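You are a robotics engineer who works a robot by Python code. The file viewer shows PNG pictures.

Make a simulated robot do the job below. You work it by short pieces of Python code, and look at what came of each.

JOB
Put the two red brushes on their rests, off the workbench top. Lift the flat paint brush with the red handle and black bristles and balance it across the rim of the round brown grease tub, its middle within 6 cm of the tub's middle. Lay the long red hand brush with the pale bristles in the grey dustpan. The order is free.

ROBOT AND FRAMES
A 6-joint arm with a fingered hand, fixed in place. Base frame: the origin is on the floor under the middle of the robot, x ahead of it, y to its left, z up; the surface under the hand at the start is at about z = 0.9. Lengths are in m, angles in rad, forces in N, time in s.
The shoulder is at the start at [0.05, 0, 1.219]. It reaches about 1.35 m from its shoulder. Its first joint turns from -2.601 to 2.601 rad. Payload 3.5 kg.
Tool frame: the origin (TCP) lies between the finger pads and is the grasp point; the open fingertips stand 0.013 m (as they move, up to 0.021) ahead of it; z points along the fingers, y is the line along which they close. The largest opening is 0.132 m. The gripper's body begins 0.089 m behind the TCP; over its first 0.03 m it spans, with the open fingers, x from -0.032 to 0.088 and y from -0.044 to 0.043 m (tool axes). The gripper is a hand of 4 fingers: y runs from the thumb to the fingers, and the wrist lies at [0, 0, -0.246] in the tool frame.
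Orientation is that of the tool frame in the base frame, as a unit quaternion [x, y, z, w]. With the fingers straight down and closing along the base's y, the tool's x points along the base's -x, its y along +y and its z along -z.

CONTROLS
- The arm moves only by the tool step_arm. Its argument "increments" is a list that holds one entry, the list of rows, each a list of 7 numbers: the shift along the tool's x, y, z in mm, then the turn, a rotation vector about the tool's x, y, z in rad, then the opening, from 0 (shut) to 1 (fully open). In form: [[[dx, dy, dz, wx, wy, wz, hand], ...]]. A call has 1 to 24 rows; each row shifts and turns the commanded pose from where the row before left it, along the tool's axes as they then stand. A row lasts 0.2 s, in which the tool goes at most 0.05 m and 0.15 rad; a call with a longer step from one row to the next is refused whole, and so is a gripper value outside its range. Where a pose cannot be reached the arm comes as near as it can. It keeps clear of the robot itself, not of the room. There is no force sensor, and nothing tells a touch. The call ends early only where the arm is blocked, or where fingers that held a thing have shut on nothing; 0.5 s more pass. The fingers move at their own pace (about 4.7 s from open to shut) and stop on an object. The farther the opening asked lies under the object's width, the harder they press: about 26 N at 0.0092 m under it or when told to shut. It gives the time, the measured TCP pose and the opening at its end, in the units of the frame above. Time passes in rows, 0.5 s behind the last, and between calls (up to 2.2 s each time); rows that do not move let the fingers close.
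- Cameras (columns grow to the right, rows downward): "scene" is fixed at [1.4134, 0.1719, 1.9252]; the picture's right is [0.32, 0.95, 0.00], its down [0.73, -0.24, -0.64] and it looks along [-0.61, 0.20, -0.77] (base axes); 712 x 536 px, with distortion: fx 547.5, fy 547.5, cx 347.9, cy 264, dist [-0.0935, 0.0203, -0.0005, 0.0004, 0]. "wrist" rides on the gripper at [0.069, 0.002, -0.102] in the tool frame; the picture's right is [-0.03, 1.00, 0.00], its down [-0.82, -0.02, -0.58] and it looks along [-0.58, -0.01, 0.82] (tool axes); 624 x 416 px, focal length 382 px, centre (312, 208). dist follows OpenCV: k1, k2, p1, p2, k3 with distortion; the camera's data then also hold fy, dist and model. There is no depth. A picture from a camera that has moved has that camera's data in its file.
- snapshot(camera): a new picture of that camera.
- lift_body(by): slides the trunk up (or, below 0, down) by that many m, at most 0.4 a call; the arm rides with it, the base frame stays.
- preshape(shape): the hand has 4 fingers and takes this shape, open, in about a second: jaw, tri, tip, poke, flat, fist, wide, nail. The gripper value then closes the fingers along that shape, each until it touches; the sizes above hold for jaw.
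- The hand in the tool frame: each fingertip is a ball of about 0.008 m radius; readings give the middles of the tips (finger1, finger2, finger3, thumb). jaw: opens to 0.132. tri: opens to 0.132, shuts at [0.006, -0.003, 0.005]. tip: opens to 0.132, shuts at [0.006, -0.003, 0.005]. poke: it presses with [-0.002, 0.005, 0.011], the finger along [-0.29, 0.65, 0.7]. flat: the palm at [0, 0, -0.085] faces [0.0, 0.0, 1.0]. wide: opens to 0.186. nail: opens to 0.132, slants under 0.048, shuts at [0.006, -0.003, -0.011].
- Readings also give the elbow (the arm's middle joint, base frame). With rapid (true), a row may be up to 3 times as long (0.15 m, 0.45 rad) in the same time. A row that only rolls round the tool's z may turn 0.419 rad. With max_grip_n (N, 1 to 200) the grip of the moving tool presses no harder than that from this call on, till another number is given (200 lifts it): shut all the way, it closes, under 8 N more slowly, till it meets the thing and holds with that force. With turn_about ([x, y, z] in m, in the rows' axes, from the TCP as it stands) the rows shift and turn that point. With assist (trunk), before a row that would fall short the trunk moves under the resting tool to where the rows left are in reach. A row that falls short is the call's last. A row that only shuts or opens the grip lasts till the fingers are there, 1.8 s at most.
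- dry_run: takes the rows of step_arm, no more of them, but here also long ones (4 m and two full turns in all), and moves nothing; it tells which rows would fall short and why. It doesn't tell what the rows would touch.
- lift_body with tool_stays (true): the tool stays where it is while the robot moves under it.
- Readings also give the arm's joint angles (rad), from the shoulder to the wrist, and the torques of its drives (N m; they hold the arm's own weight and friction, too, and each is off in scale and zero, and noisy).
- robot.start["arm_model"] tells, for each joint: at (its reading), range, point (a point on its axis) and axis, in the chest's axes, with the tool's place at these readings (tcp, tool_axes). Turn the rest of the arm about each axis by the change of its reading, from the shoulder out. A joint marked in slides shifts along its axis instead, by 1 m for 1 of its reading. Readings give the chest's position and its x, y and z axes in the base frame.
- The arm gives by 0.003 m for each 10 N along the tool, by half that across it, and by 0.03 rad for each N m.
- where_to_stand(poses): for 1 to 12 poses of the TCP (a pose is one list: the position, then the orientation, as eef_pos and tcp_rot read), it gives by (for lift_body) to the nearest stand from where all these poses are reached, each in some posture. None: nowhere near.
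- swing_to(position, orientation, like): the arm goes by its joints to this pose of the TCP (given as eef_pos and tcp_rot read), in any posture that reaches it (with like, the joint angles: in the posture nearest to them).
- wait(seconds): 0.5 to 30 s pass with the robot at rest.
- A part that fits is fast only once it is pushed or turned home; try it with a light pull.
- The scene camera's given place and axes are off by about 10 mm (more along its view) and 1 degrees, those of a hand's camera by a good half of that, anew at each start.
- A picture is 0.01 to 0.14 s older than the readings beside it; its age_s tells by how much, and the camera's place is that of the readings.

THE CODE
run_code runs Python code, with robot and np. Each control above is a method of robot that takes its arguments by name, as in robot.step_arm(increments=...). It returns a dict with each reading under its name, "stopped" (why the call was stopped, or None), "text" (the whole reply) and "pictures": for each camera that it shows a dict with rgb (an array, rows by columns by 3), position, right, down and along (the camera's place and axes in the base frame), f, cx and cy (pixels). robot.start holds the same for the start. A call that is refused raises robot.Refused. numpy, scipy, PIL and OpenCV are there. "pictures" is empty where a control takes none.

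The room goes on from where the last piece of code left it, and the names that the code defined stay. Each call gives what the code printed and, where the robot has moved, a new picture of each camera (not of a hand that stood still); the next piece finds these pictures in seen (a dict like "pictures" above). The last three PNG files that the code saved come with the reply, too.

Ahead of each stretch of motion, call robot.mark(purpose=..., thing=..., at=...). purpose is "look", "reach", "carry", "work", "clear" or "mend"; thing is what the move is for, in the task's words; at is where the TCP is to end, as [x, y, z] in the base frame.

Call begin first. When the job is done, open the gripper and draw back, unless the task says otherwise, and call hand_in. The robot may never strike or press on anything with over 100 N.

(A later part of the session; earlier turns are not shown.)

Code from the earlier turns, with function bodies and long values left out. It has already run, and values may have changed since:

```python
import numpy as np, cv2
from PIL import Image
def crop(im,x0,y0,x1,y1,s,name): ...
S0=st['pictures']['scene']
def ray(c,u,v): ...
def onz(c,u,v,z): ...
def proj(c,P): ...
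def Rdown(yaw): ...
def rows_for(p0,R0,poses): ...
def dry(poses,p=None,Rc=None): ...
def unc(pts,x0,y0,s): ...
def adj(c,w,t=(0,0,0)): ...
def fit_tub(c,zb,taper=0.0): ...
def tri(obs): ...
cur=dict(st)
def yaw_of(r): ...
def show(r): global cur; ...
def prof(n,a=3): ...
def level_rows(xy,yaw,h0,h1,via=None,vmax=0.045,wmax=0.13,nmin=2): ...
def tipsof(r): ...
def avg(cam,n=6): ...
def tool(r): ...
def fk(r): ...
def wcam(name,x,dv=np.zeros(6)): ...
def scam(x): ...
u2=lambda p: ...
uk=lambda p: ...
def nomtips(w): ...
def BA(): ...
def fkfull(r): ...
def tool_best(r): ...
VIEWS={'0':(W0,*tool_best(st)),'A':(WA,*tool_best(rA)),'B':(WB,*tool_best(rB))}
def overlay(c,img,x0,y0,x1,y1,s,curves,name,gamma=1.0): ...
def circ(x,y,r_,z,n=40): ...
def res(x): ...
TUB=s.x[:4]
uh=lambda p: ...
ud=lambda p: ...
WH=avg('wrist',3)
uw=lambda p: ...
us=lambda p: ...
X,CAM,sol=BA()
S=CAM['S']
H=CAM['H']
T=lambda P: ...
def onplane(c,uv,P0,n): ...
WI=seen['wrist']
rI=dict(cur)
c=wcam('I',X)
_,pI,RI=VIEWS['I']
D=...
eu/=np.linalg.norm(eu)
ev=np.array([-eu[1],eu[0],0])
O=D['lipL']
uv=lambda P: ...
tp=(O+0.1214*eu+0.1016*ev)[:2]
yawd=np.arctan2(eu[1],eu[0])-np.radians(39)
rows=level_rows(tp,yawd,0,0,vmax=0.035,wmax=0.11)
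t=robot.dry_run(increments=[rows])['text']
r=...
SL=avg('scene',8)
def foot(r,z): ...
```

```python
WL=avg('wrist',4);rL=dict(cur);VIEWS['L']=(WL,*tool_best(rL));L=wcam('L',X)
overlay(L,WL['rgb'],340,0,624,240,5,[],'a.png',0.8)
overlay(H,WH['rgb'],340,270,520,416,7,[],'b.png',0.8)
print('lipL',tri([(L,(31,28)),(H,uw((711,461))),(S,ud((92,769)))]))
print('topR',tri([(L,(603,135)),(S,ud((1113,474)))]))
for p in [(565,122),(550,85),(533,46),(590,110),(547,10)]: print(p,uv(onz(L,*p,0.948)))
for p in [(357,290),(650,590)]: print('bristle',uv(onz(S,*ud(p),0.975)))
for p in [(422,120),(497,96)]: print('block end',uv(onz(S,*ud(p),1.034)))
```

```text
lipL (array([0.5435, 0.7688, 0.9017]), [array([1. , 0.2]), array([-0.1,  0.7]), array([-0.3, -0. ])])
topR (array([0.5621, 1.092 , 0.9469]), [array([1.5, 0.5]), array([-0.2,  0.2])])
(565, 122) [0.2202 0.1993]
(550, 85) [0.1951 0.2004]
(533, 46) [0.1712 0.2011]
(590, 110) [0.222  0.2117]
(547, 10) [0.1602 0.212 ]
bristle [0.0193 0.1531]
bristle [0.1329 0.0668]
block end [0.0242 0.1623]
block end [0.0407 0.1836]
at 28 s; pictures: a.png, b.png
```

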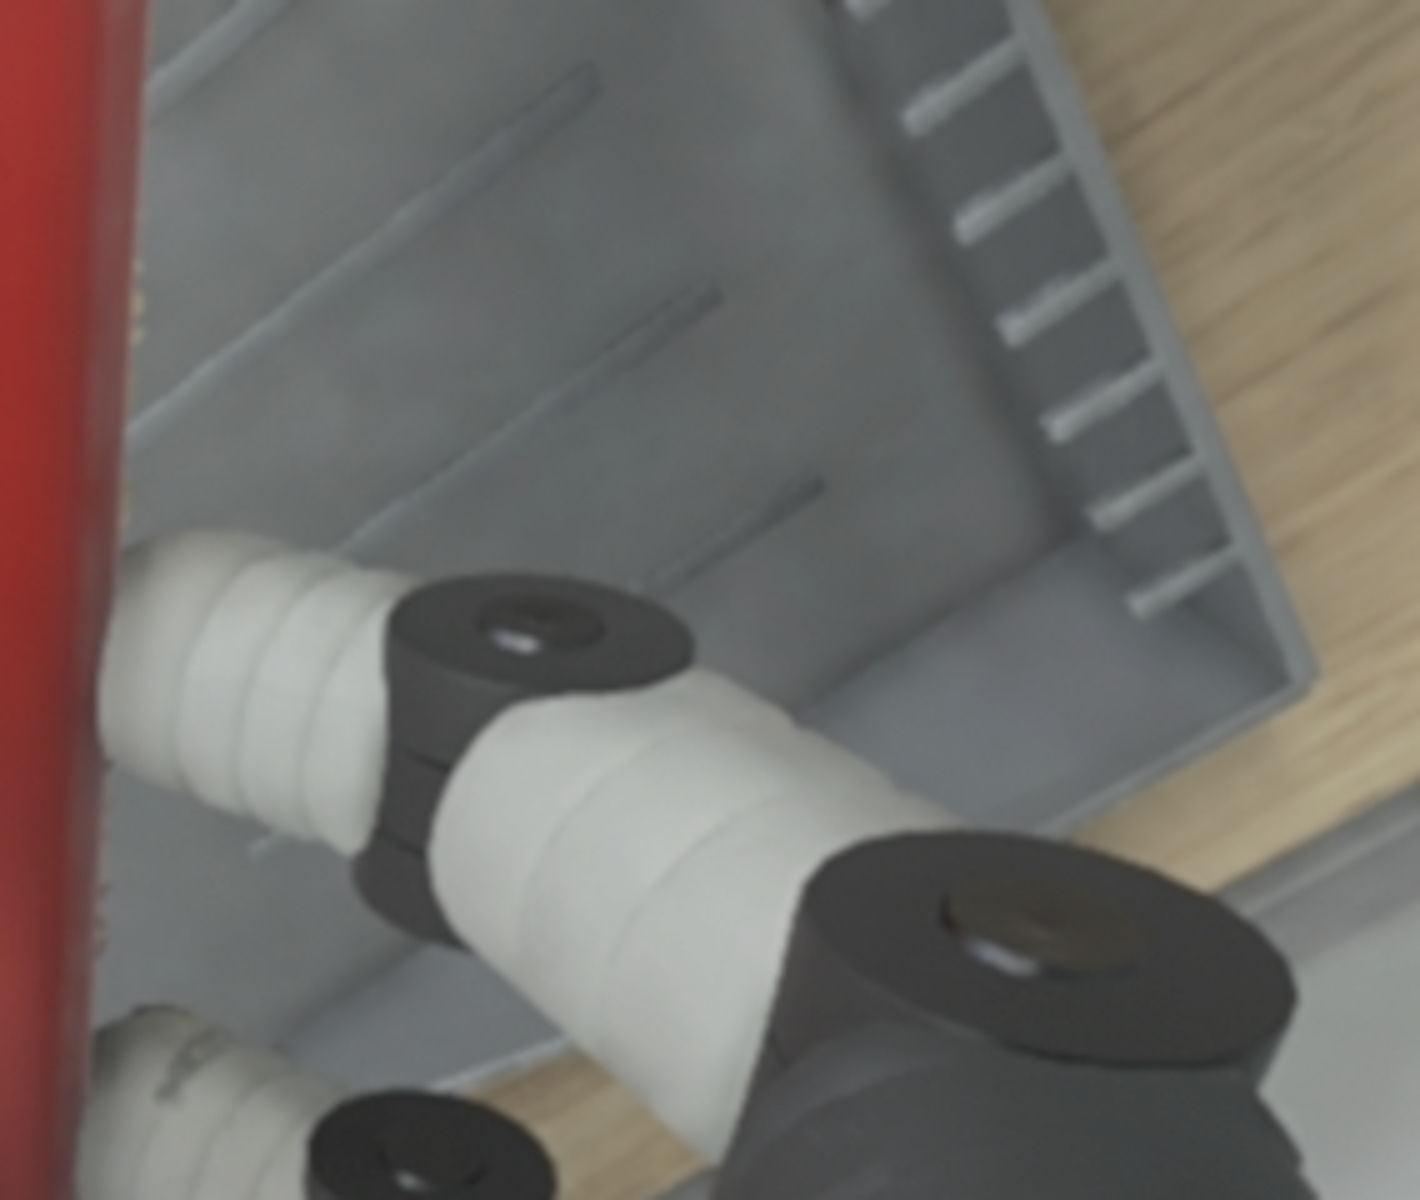

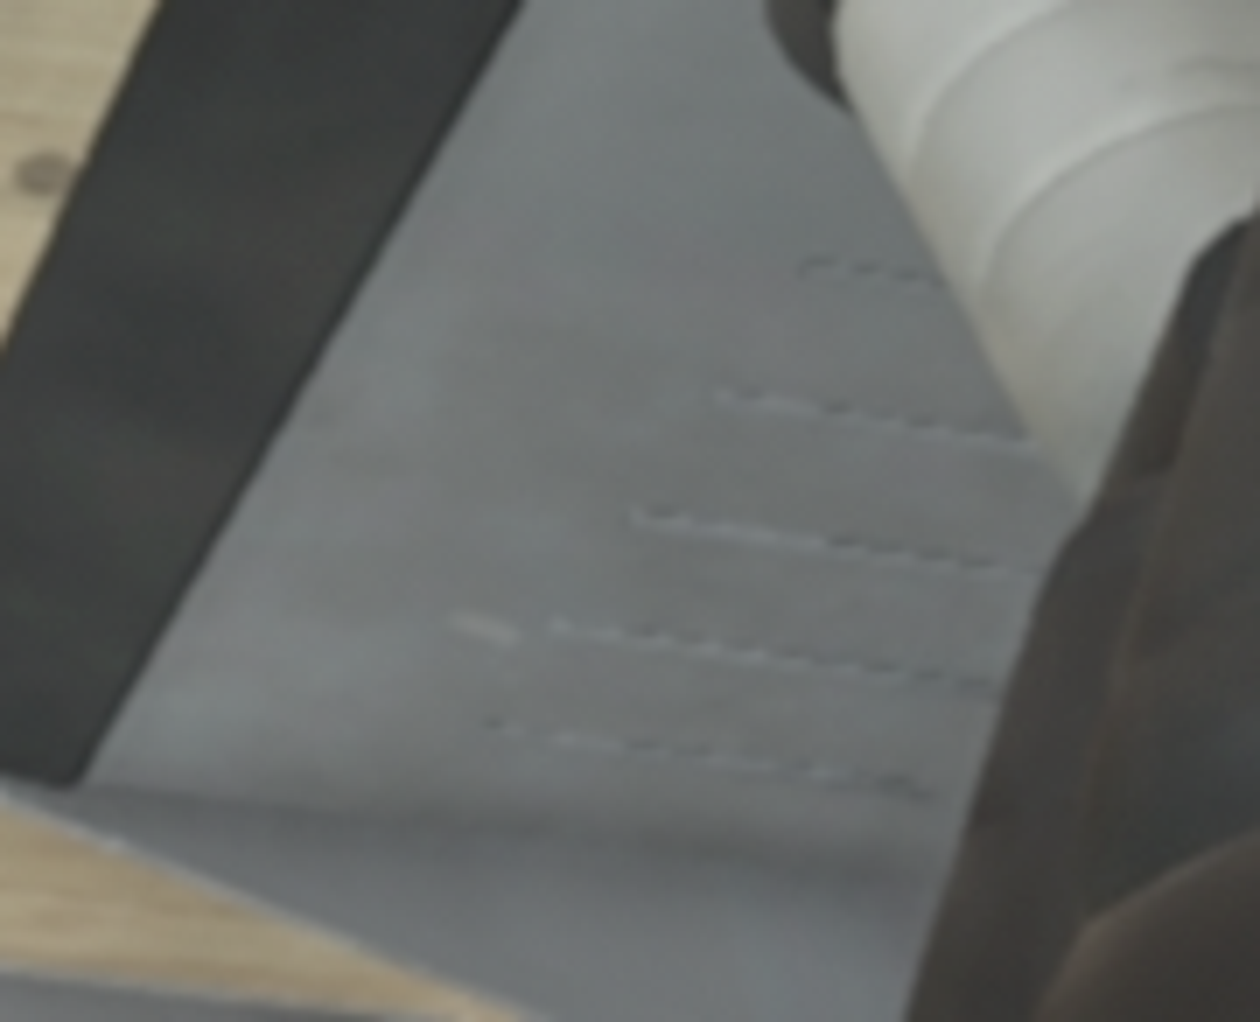

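```python
ul=lambda p:unc([p],340,0,5)[0];u7=lambda p:unc([p],340,270,7)[0]
a=tri([(L,ul((825,483))),(H,u7((935,797))),(S,ud((957,592)))]);print(a)
b=tri([(H,u7((487,628))),(S,ud((787,762)))]);print(b)
c_=tri([(L,ul((250,853))),(H,u7((483,725)))]);print(c_)
zf=np.mean([a[0][2],b[0][2]]);print(zf)
if 0.900<zf<0.907:
    r=robot.lift_body(by=-(0.975-max(zf,0.903)));show(r)
    overlay(S,avg('scene')['rgb'],445,125,585,255,9,[],'a.png',0.7)
```

```text
(array([0.5578, 1.053 , 0.9049]), [array([ 2.3, -0.2]), array([-0.4,  0.5]), array([-0.5,  0.2])])
(array([0.6049, 0.9671, 0.9038]), [array([0.2, 0.2]), array([-0. ,  0.1])])
(array([0.6159, 0.99  , 0.9054]), [array([ 0. , -0.6]), array([-0.3,  0.3])])
0.9043262133576326
{'stopped': None, 'time_s': 29.4, 'eef_pos': [0.5565, 0.9276, 0.9628], 'tcp_rot': [-0.057, 0.998, 0.001, 0.002], 'width': 0.0312, 'fingertips': [[0.0181, 0.0236, 0.0046], [-0.0187, 0.0223, 0.0058], [-0.0174, -0.0229, 0.0043], [0.0176, -0.023, 0.005]], 'joint angles': [-1.072, 0.0, 0.283, 0.291, -0.002, -1.567, -0.614], 'joint torques': [0.02, 0.03, 0.05, -0.07, 0.05, -0.04, -0.03], 'trunk travel left (down, up)': [-0.874, 0.096], 'chest position': [0.0011, -0.001, 1.2088]} yaw 6.54
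at 29 s; pictures: scene, wrist, a.png
```

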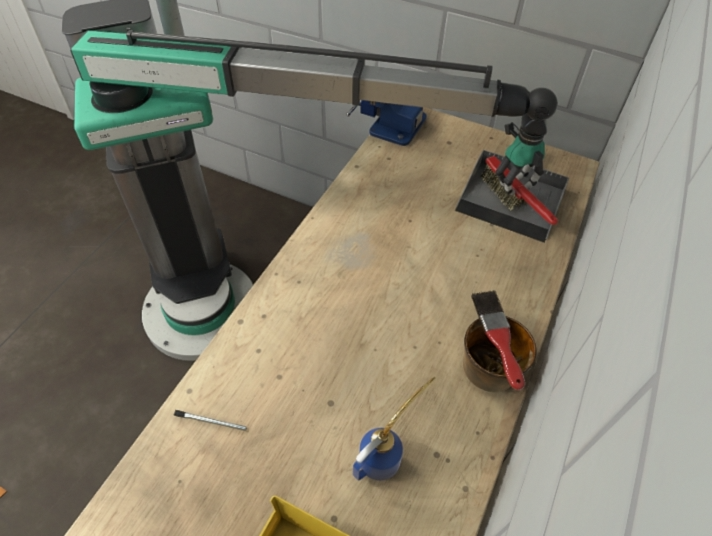

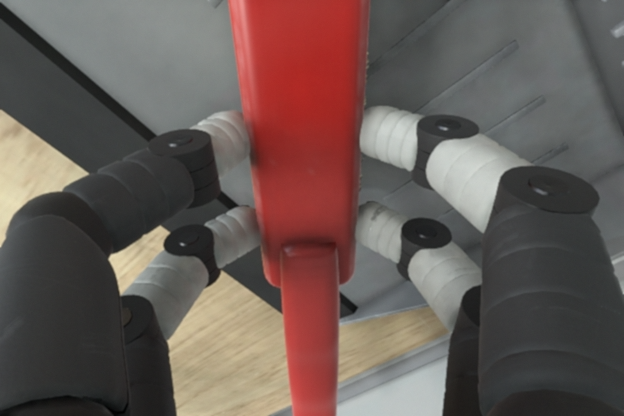

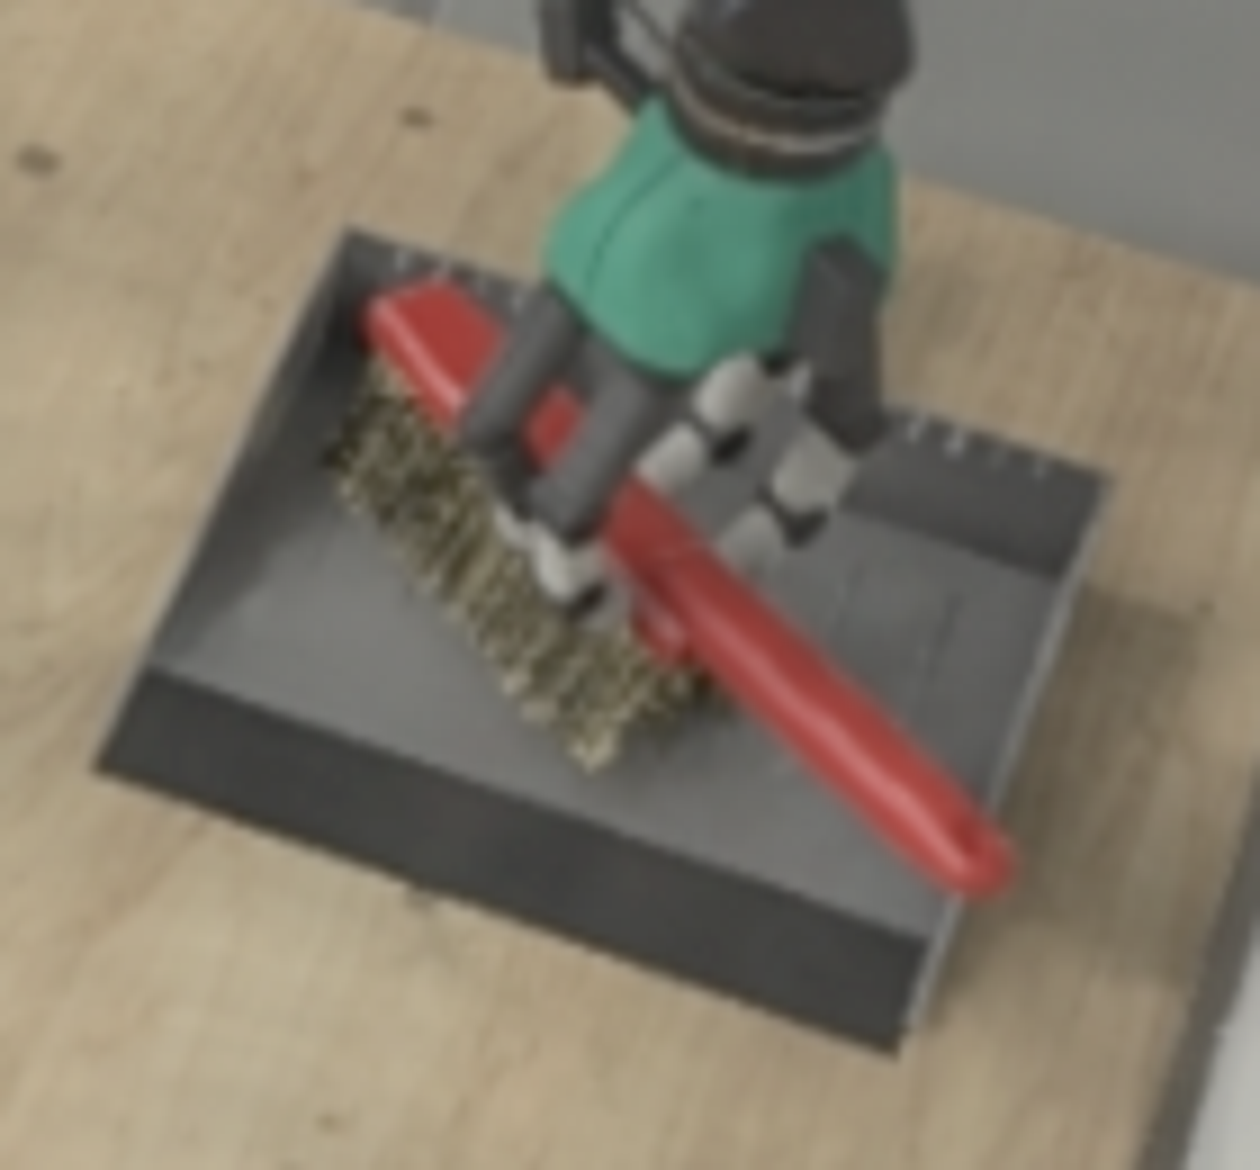

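```python
robot.mark(purpose='clear',thing='long red hand brush',at=[0.556,0.927,1.048])
r=robot.step_arm(increments=[[[0,0,0,0,0,0,0.53]]]);show(r)
if r['width']>0.06:
    r=robot.lift_body(by=0.085);show(r)
overlay(S,avg('scene')['rgb'],445,125,585,255,9,[],'a.png',0.7)
```

```text
{'stopped': None, 'time_s': 30.7, 'eef_pos': [0.5549, 0.9261, 0.9622], 'tcp_rot': [-0.057, 0.998, 0.001, 0.001], 'width': 0.0692, 'fingertips': [[0.0181, 0.0418, 0.0053], [-0.0187, 0.0424, 0.0062], [-0.0175, -0.0411, 0.0053], [0.0187, -0.0437, 0.005]], 'joint angles': [-1.072, 0.0, 0.283, 0.291, 0.0, -1.567, -0.614], 'joint torques': [0.09, 0.03, -0.15, 0.24, 0.02, -0.03, -0.02], 'trunk travel left (down, up)': [-0.874, 0.096], 'chest position': [-0.0003, -0.0003, 1.2082]} yaw 6.54
{'stopped': None, 'time_s': 32.2, 'eef_pos': [0.5552, 0.9262, 1.0474], 'tcp_rot': [-0.057, 0.998, 0.001, 0.001], 'width': 0.0695, 'fingertips': [[0.0181, 0.0418, 0.0053], [-0.0187, 0.0424, 0.0062], [-0.0175, -0.0411, 0.0053], [0.0187, -0.0437, 0.005]], 'joint angles': [-1.072, 0.0, 0.284, 0.291, 0.0, -1.567, -0.614], 'joint torques': [0.06, 0.03, 0.01, 0.06, 0.02, -0.03, -0.02], 'trunk travel left (down, up)': [-0.959, 0.011], 'chest position': [0.0008, 0.0002, 1.2946]} yaw 6.54
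at 32 s; pictures: scene, wrist, a.png
```

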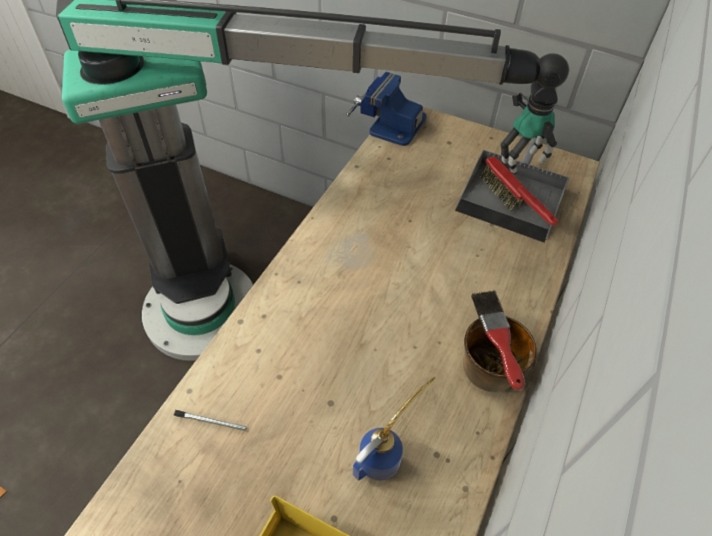

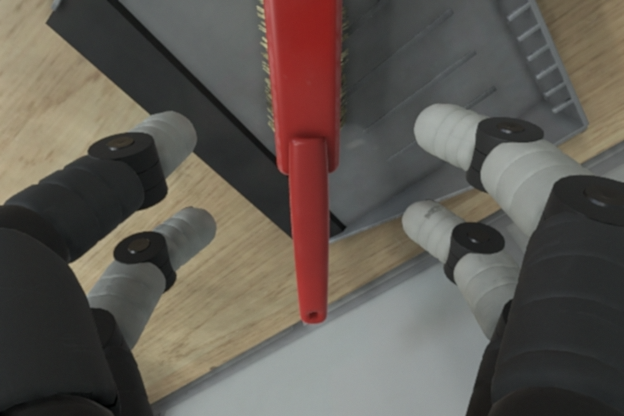

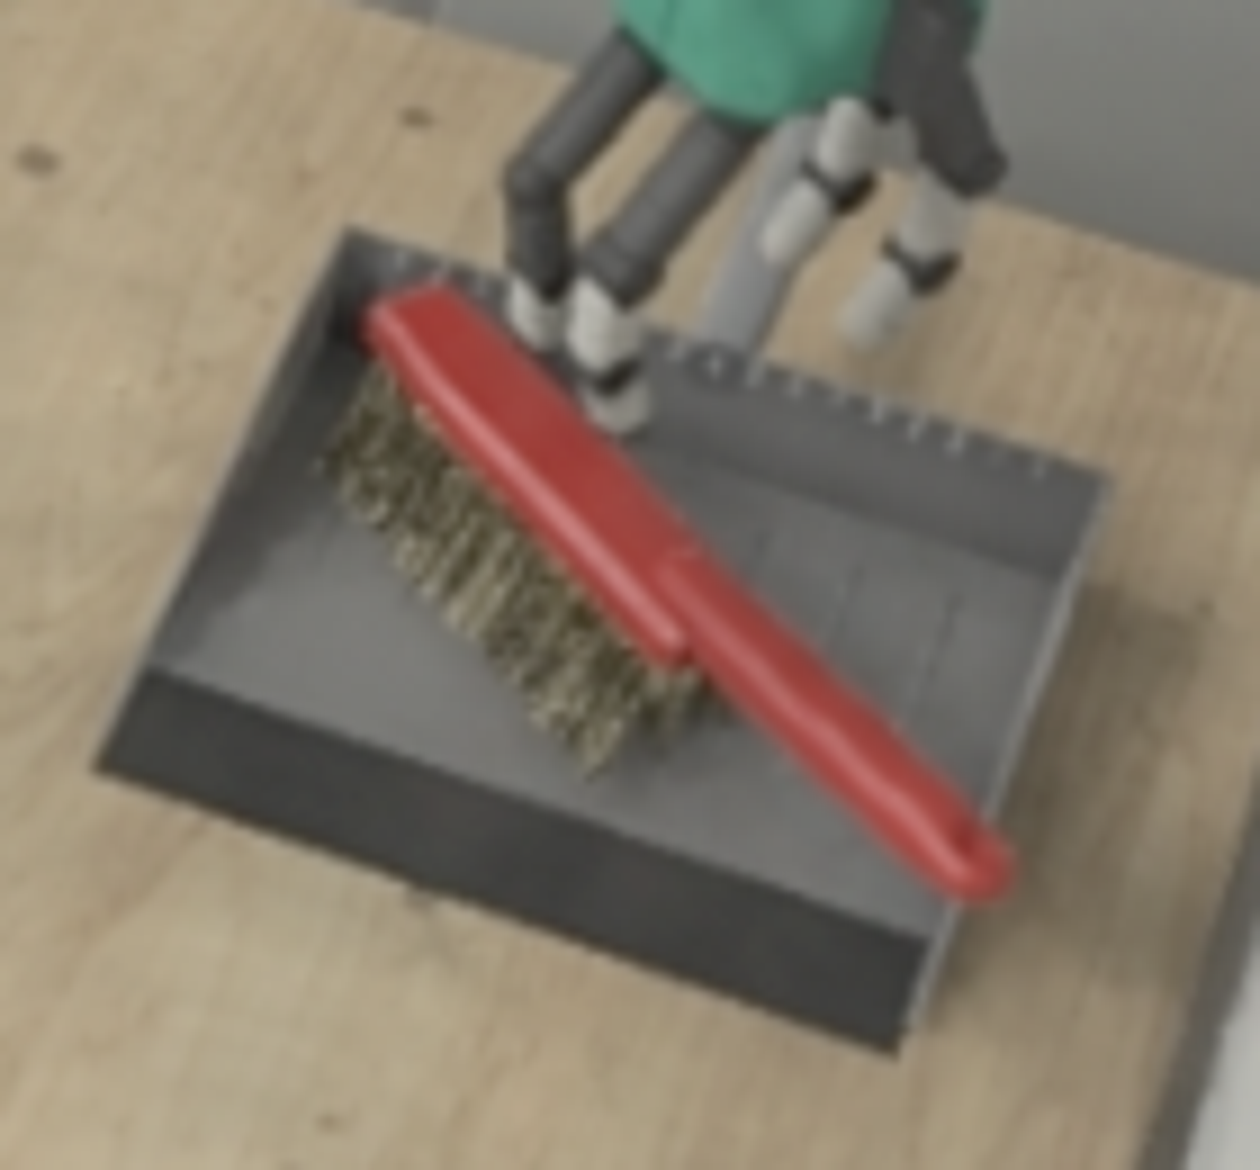

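```python
rows=level_rows((0.52,0.72),yaw_of(cur),0.53,1.0,nmin=9)
robot.mark(purpose='clear',thing='long red hand brush and dustpan',at=[0.52,0.72,1.048])
r=robot.step_arm(increments=[rows]);show(r)
SZ=avg('scene',8)
overlay(S,SZ['rgb'],450,280,560,400,9,[circ(*TUB)],'a.png',0.8)
tip=(onz(S,471.5,294,1.003)+onz(S,495,291,1.003))/2;end=onz(S,520,389.5,1.002)
print(tip,end,np.linalg.norm(tip-end),(tip+end)/2,TUB,np.linalg.norm(((tip+end)/2-TUB[:3])[:2]))
Image.fromarray(np.hstack([S0['rgb'],SZ['rgb']])).save('b.png')
```

```text
{'stopped': None, 'time_s': 34.4, 'eef_pos': [0.5194, 0.7202, 1.0467], 'tcp_rot': [-0.058, 0.998, 0.002, 0.002], 'width': 0.131, 'fingertips': [[0.0179, 0.0743, 0.0049], [-0.0184, 0.0737, 0.0051], [-0.0174, -0.0743, 0.0054], [0.0185, -0.0743, 0.0049]], 'joint angles': [-0.993, 0.0, 0.187, 0.192, 0.0, -1.567, -0.693], 'joint torques': [-0.22, 0.03, -0.16, -0.2, -0.04, -0.12, 0.0], 'trunk travel left (down, up)': [-0.959, 0.011], 'chest position': [0.0007, -0.0, 1.2946]} yaw 6.65
[0.8674 0.6663 1.003 ] [1.0893 0.6318 1.002 ] 0.2245987618723608 [0.9784 0.6491 1.0025] [0.987  0.6457 0.0721 0.9919] 0.009303076274954213
at 34 s; pictures: scene, wrist, a.png, b.png
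```

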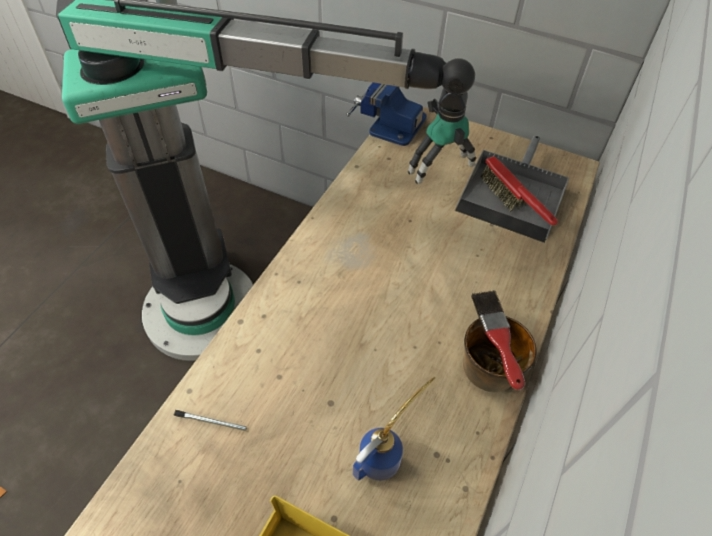

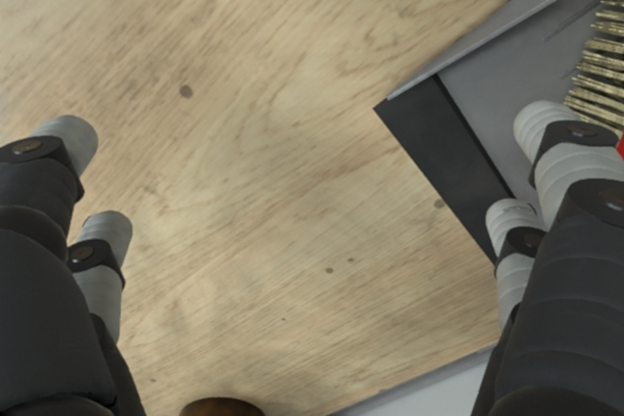

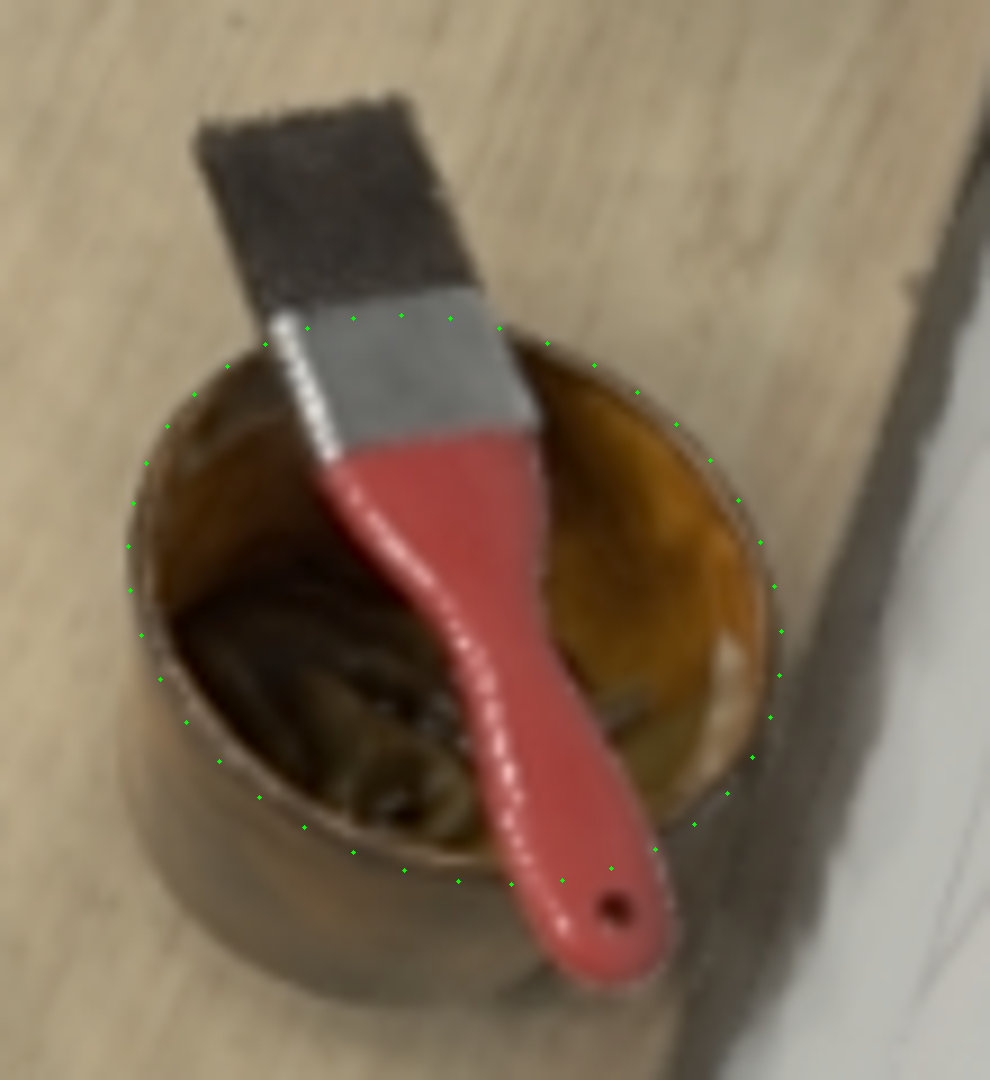

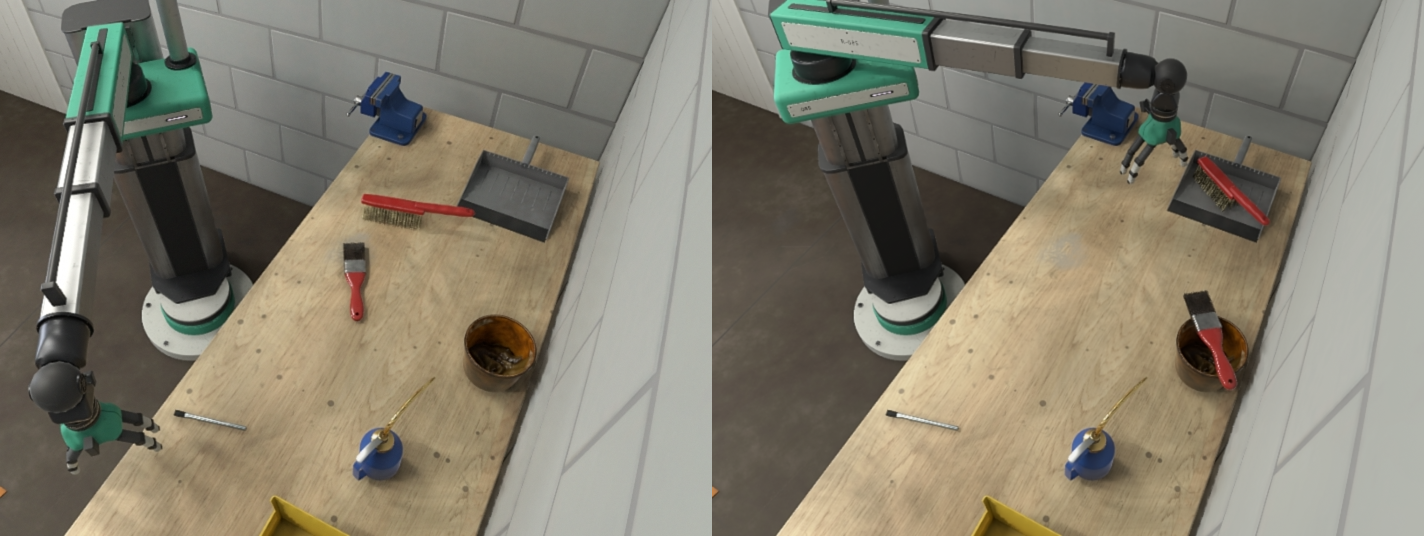

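Request:
hand_in()

```text
Handed in.
```

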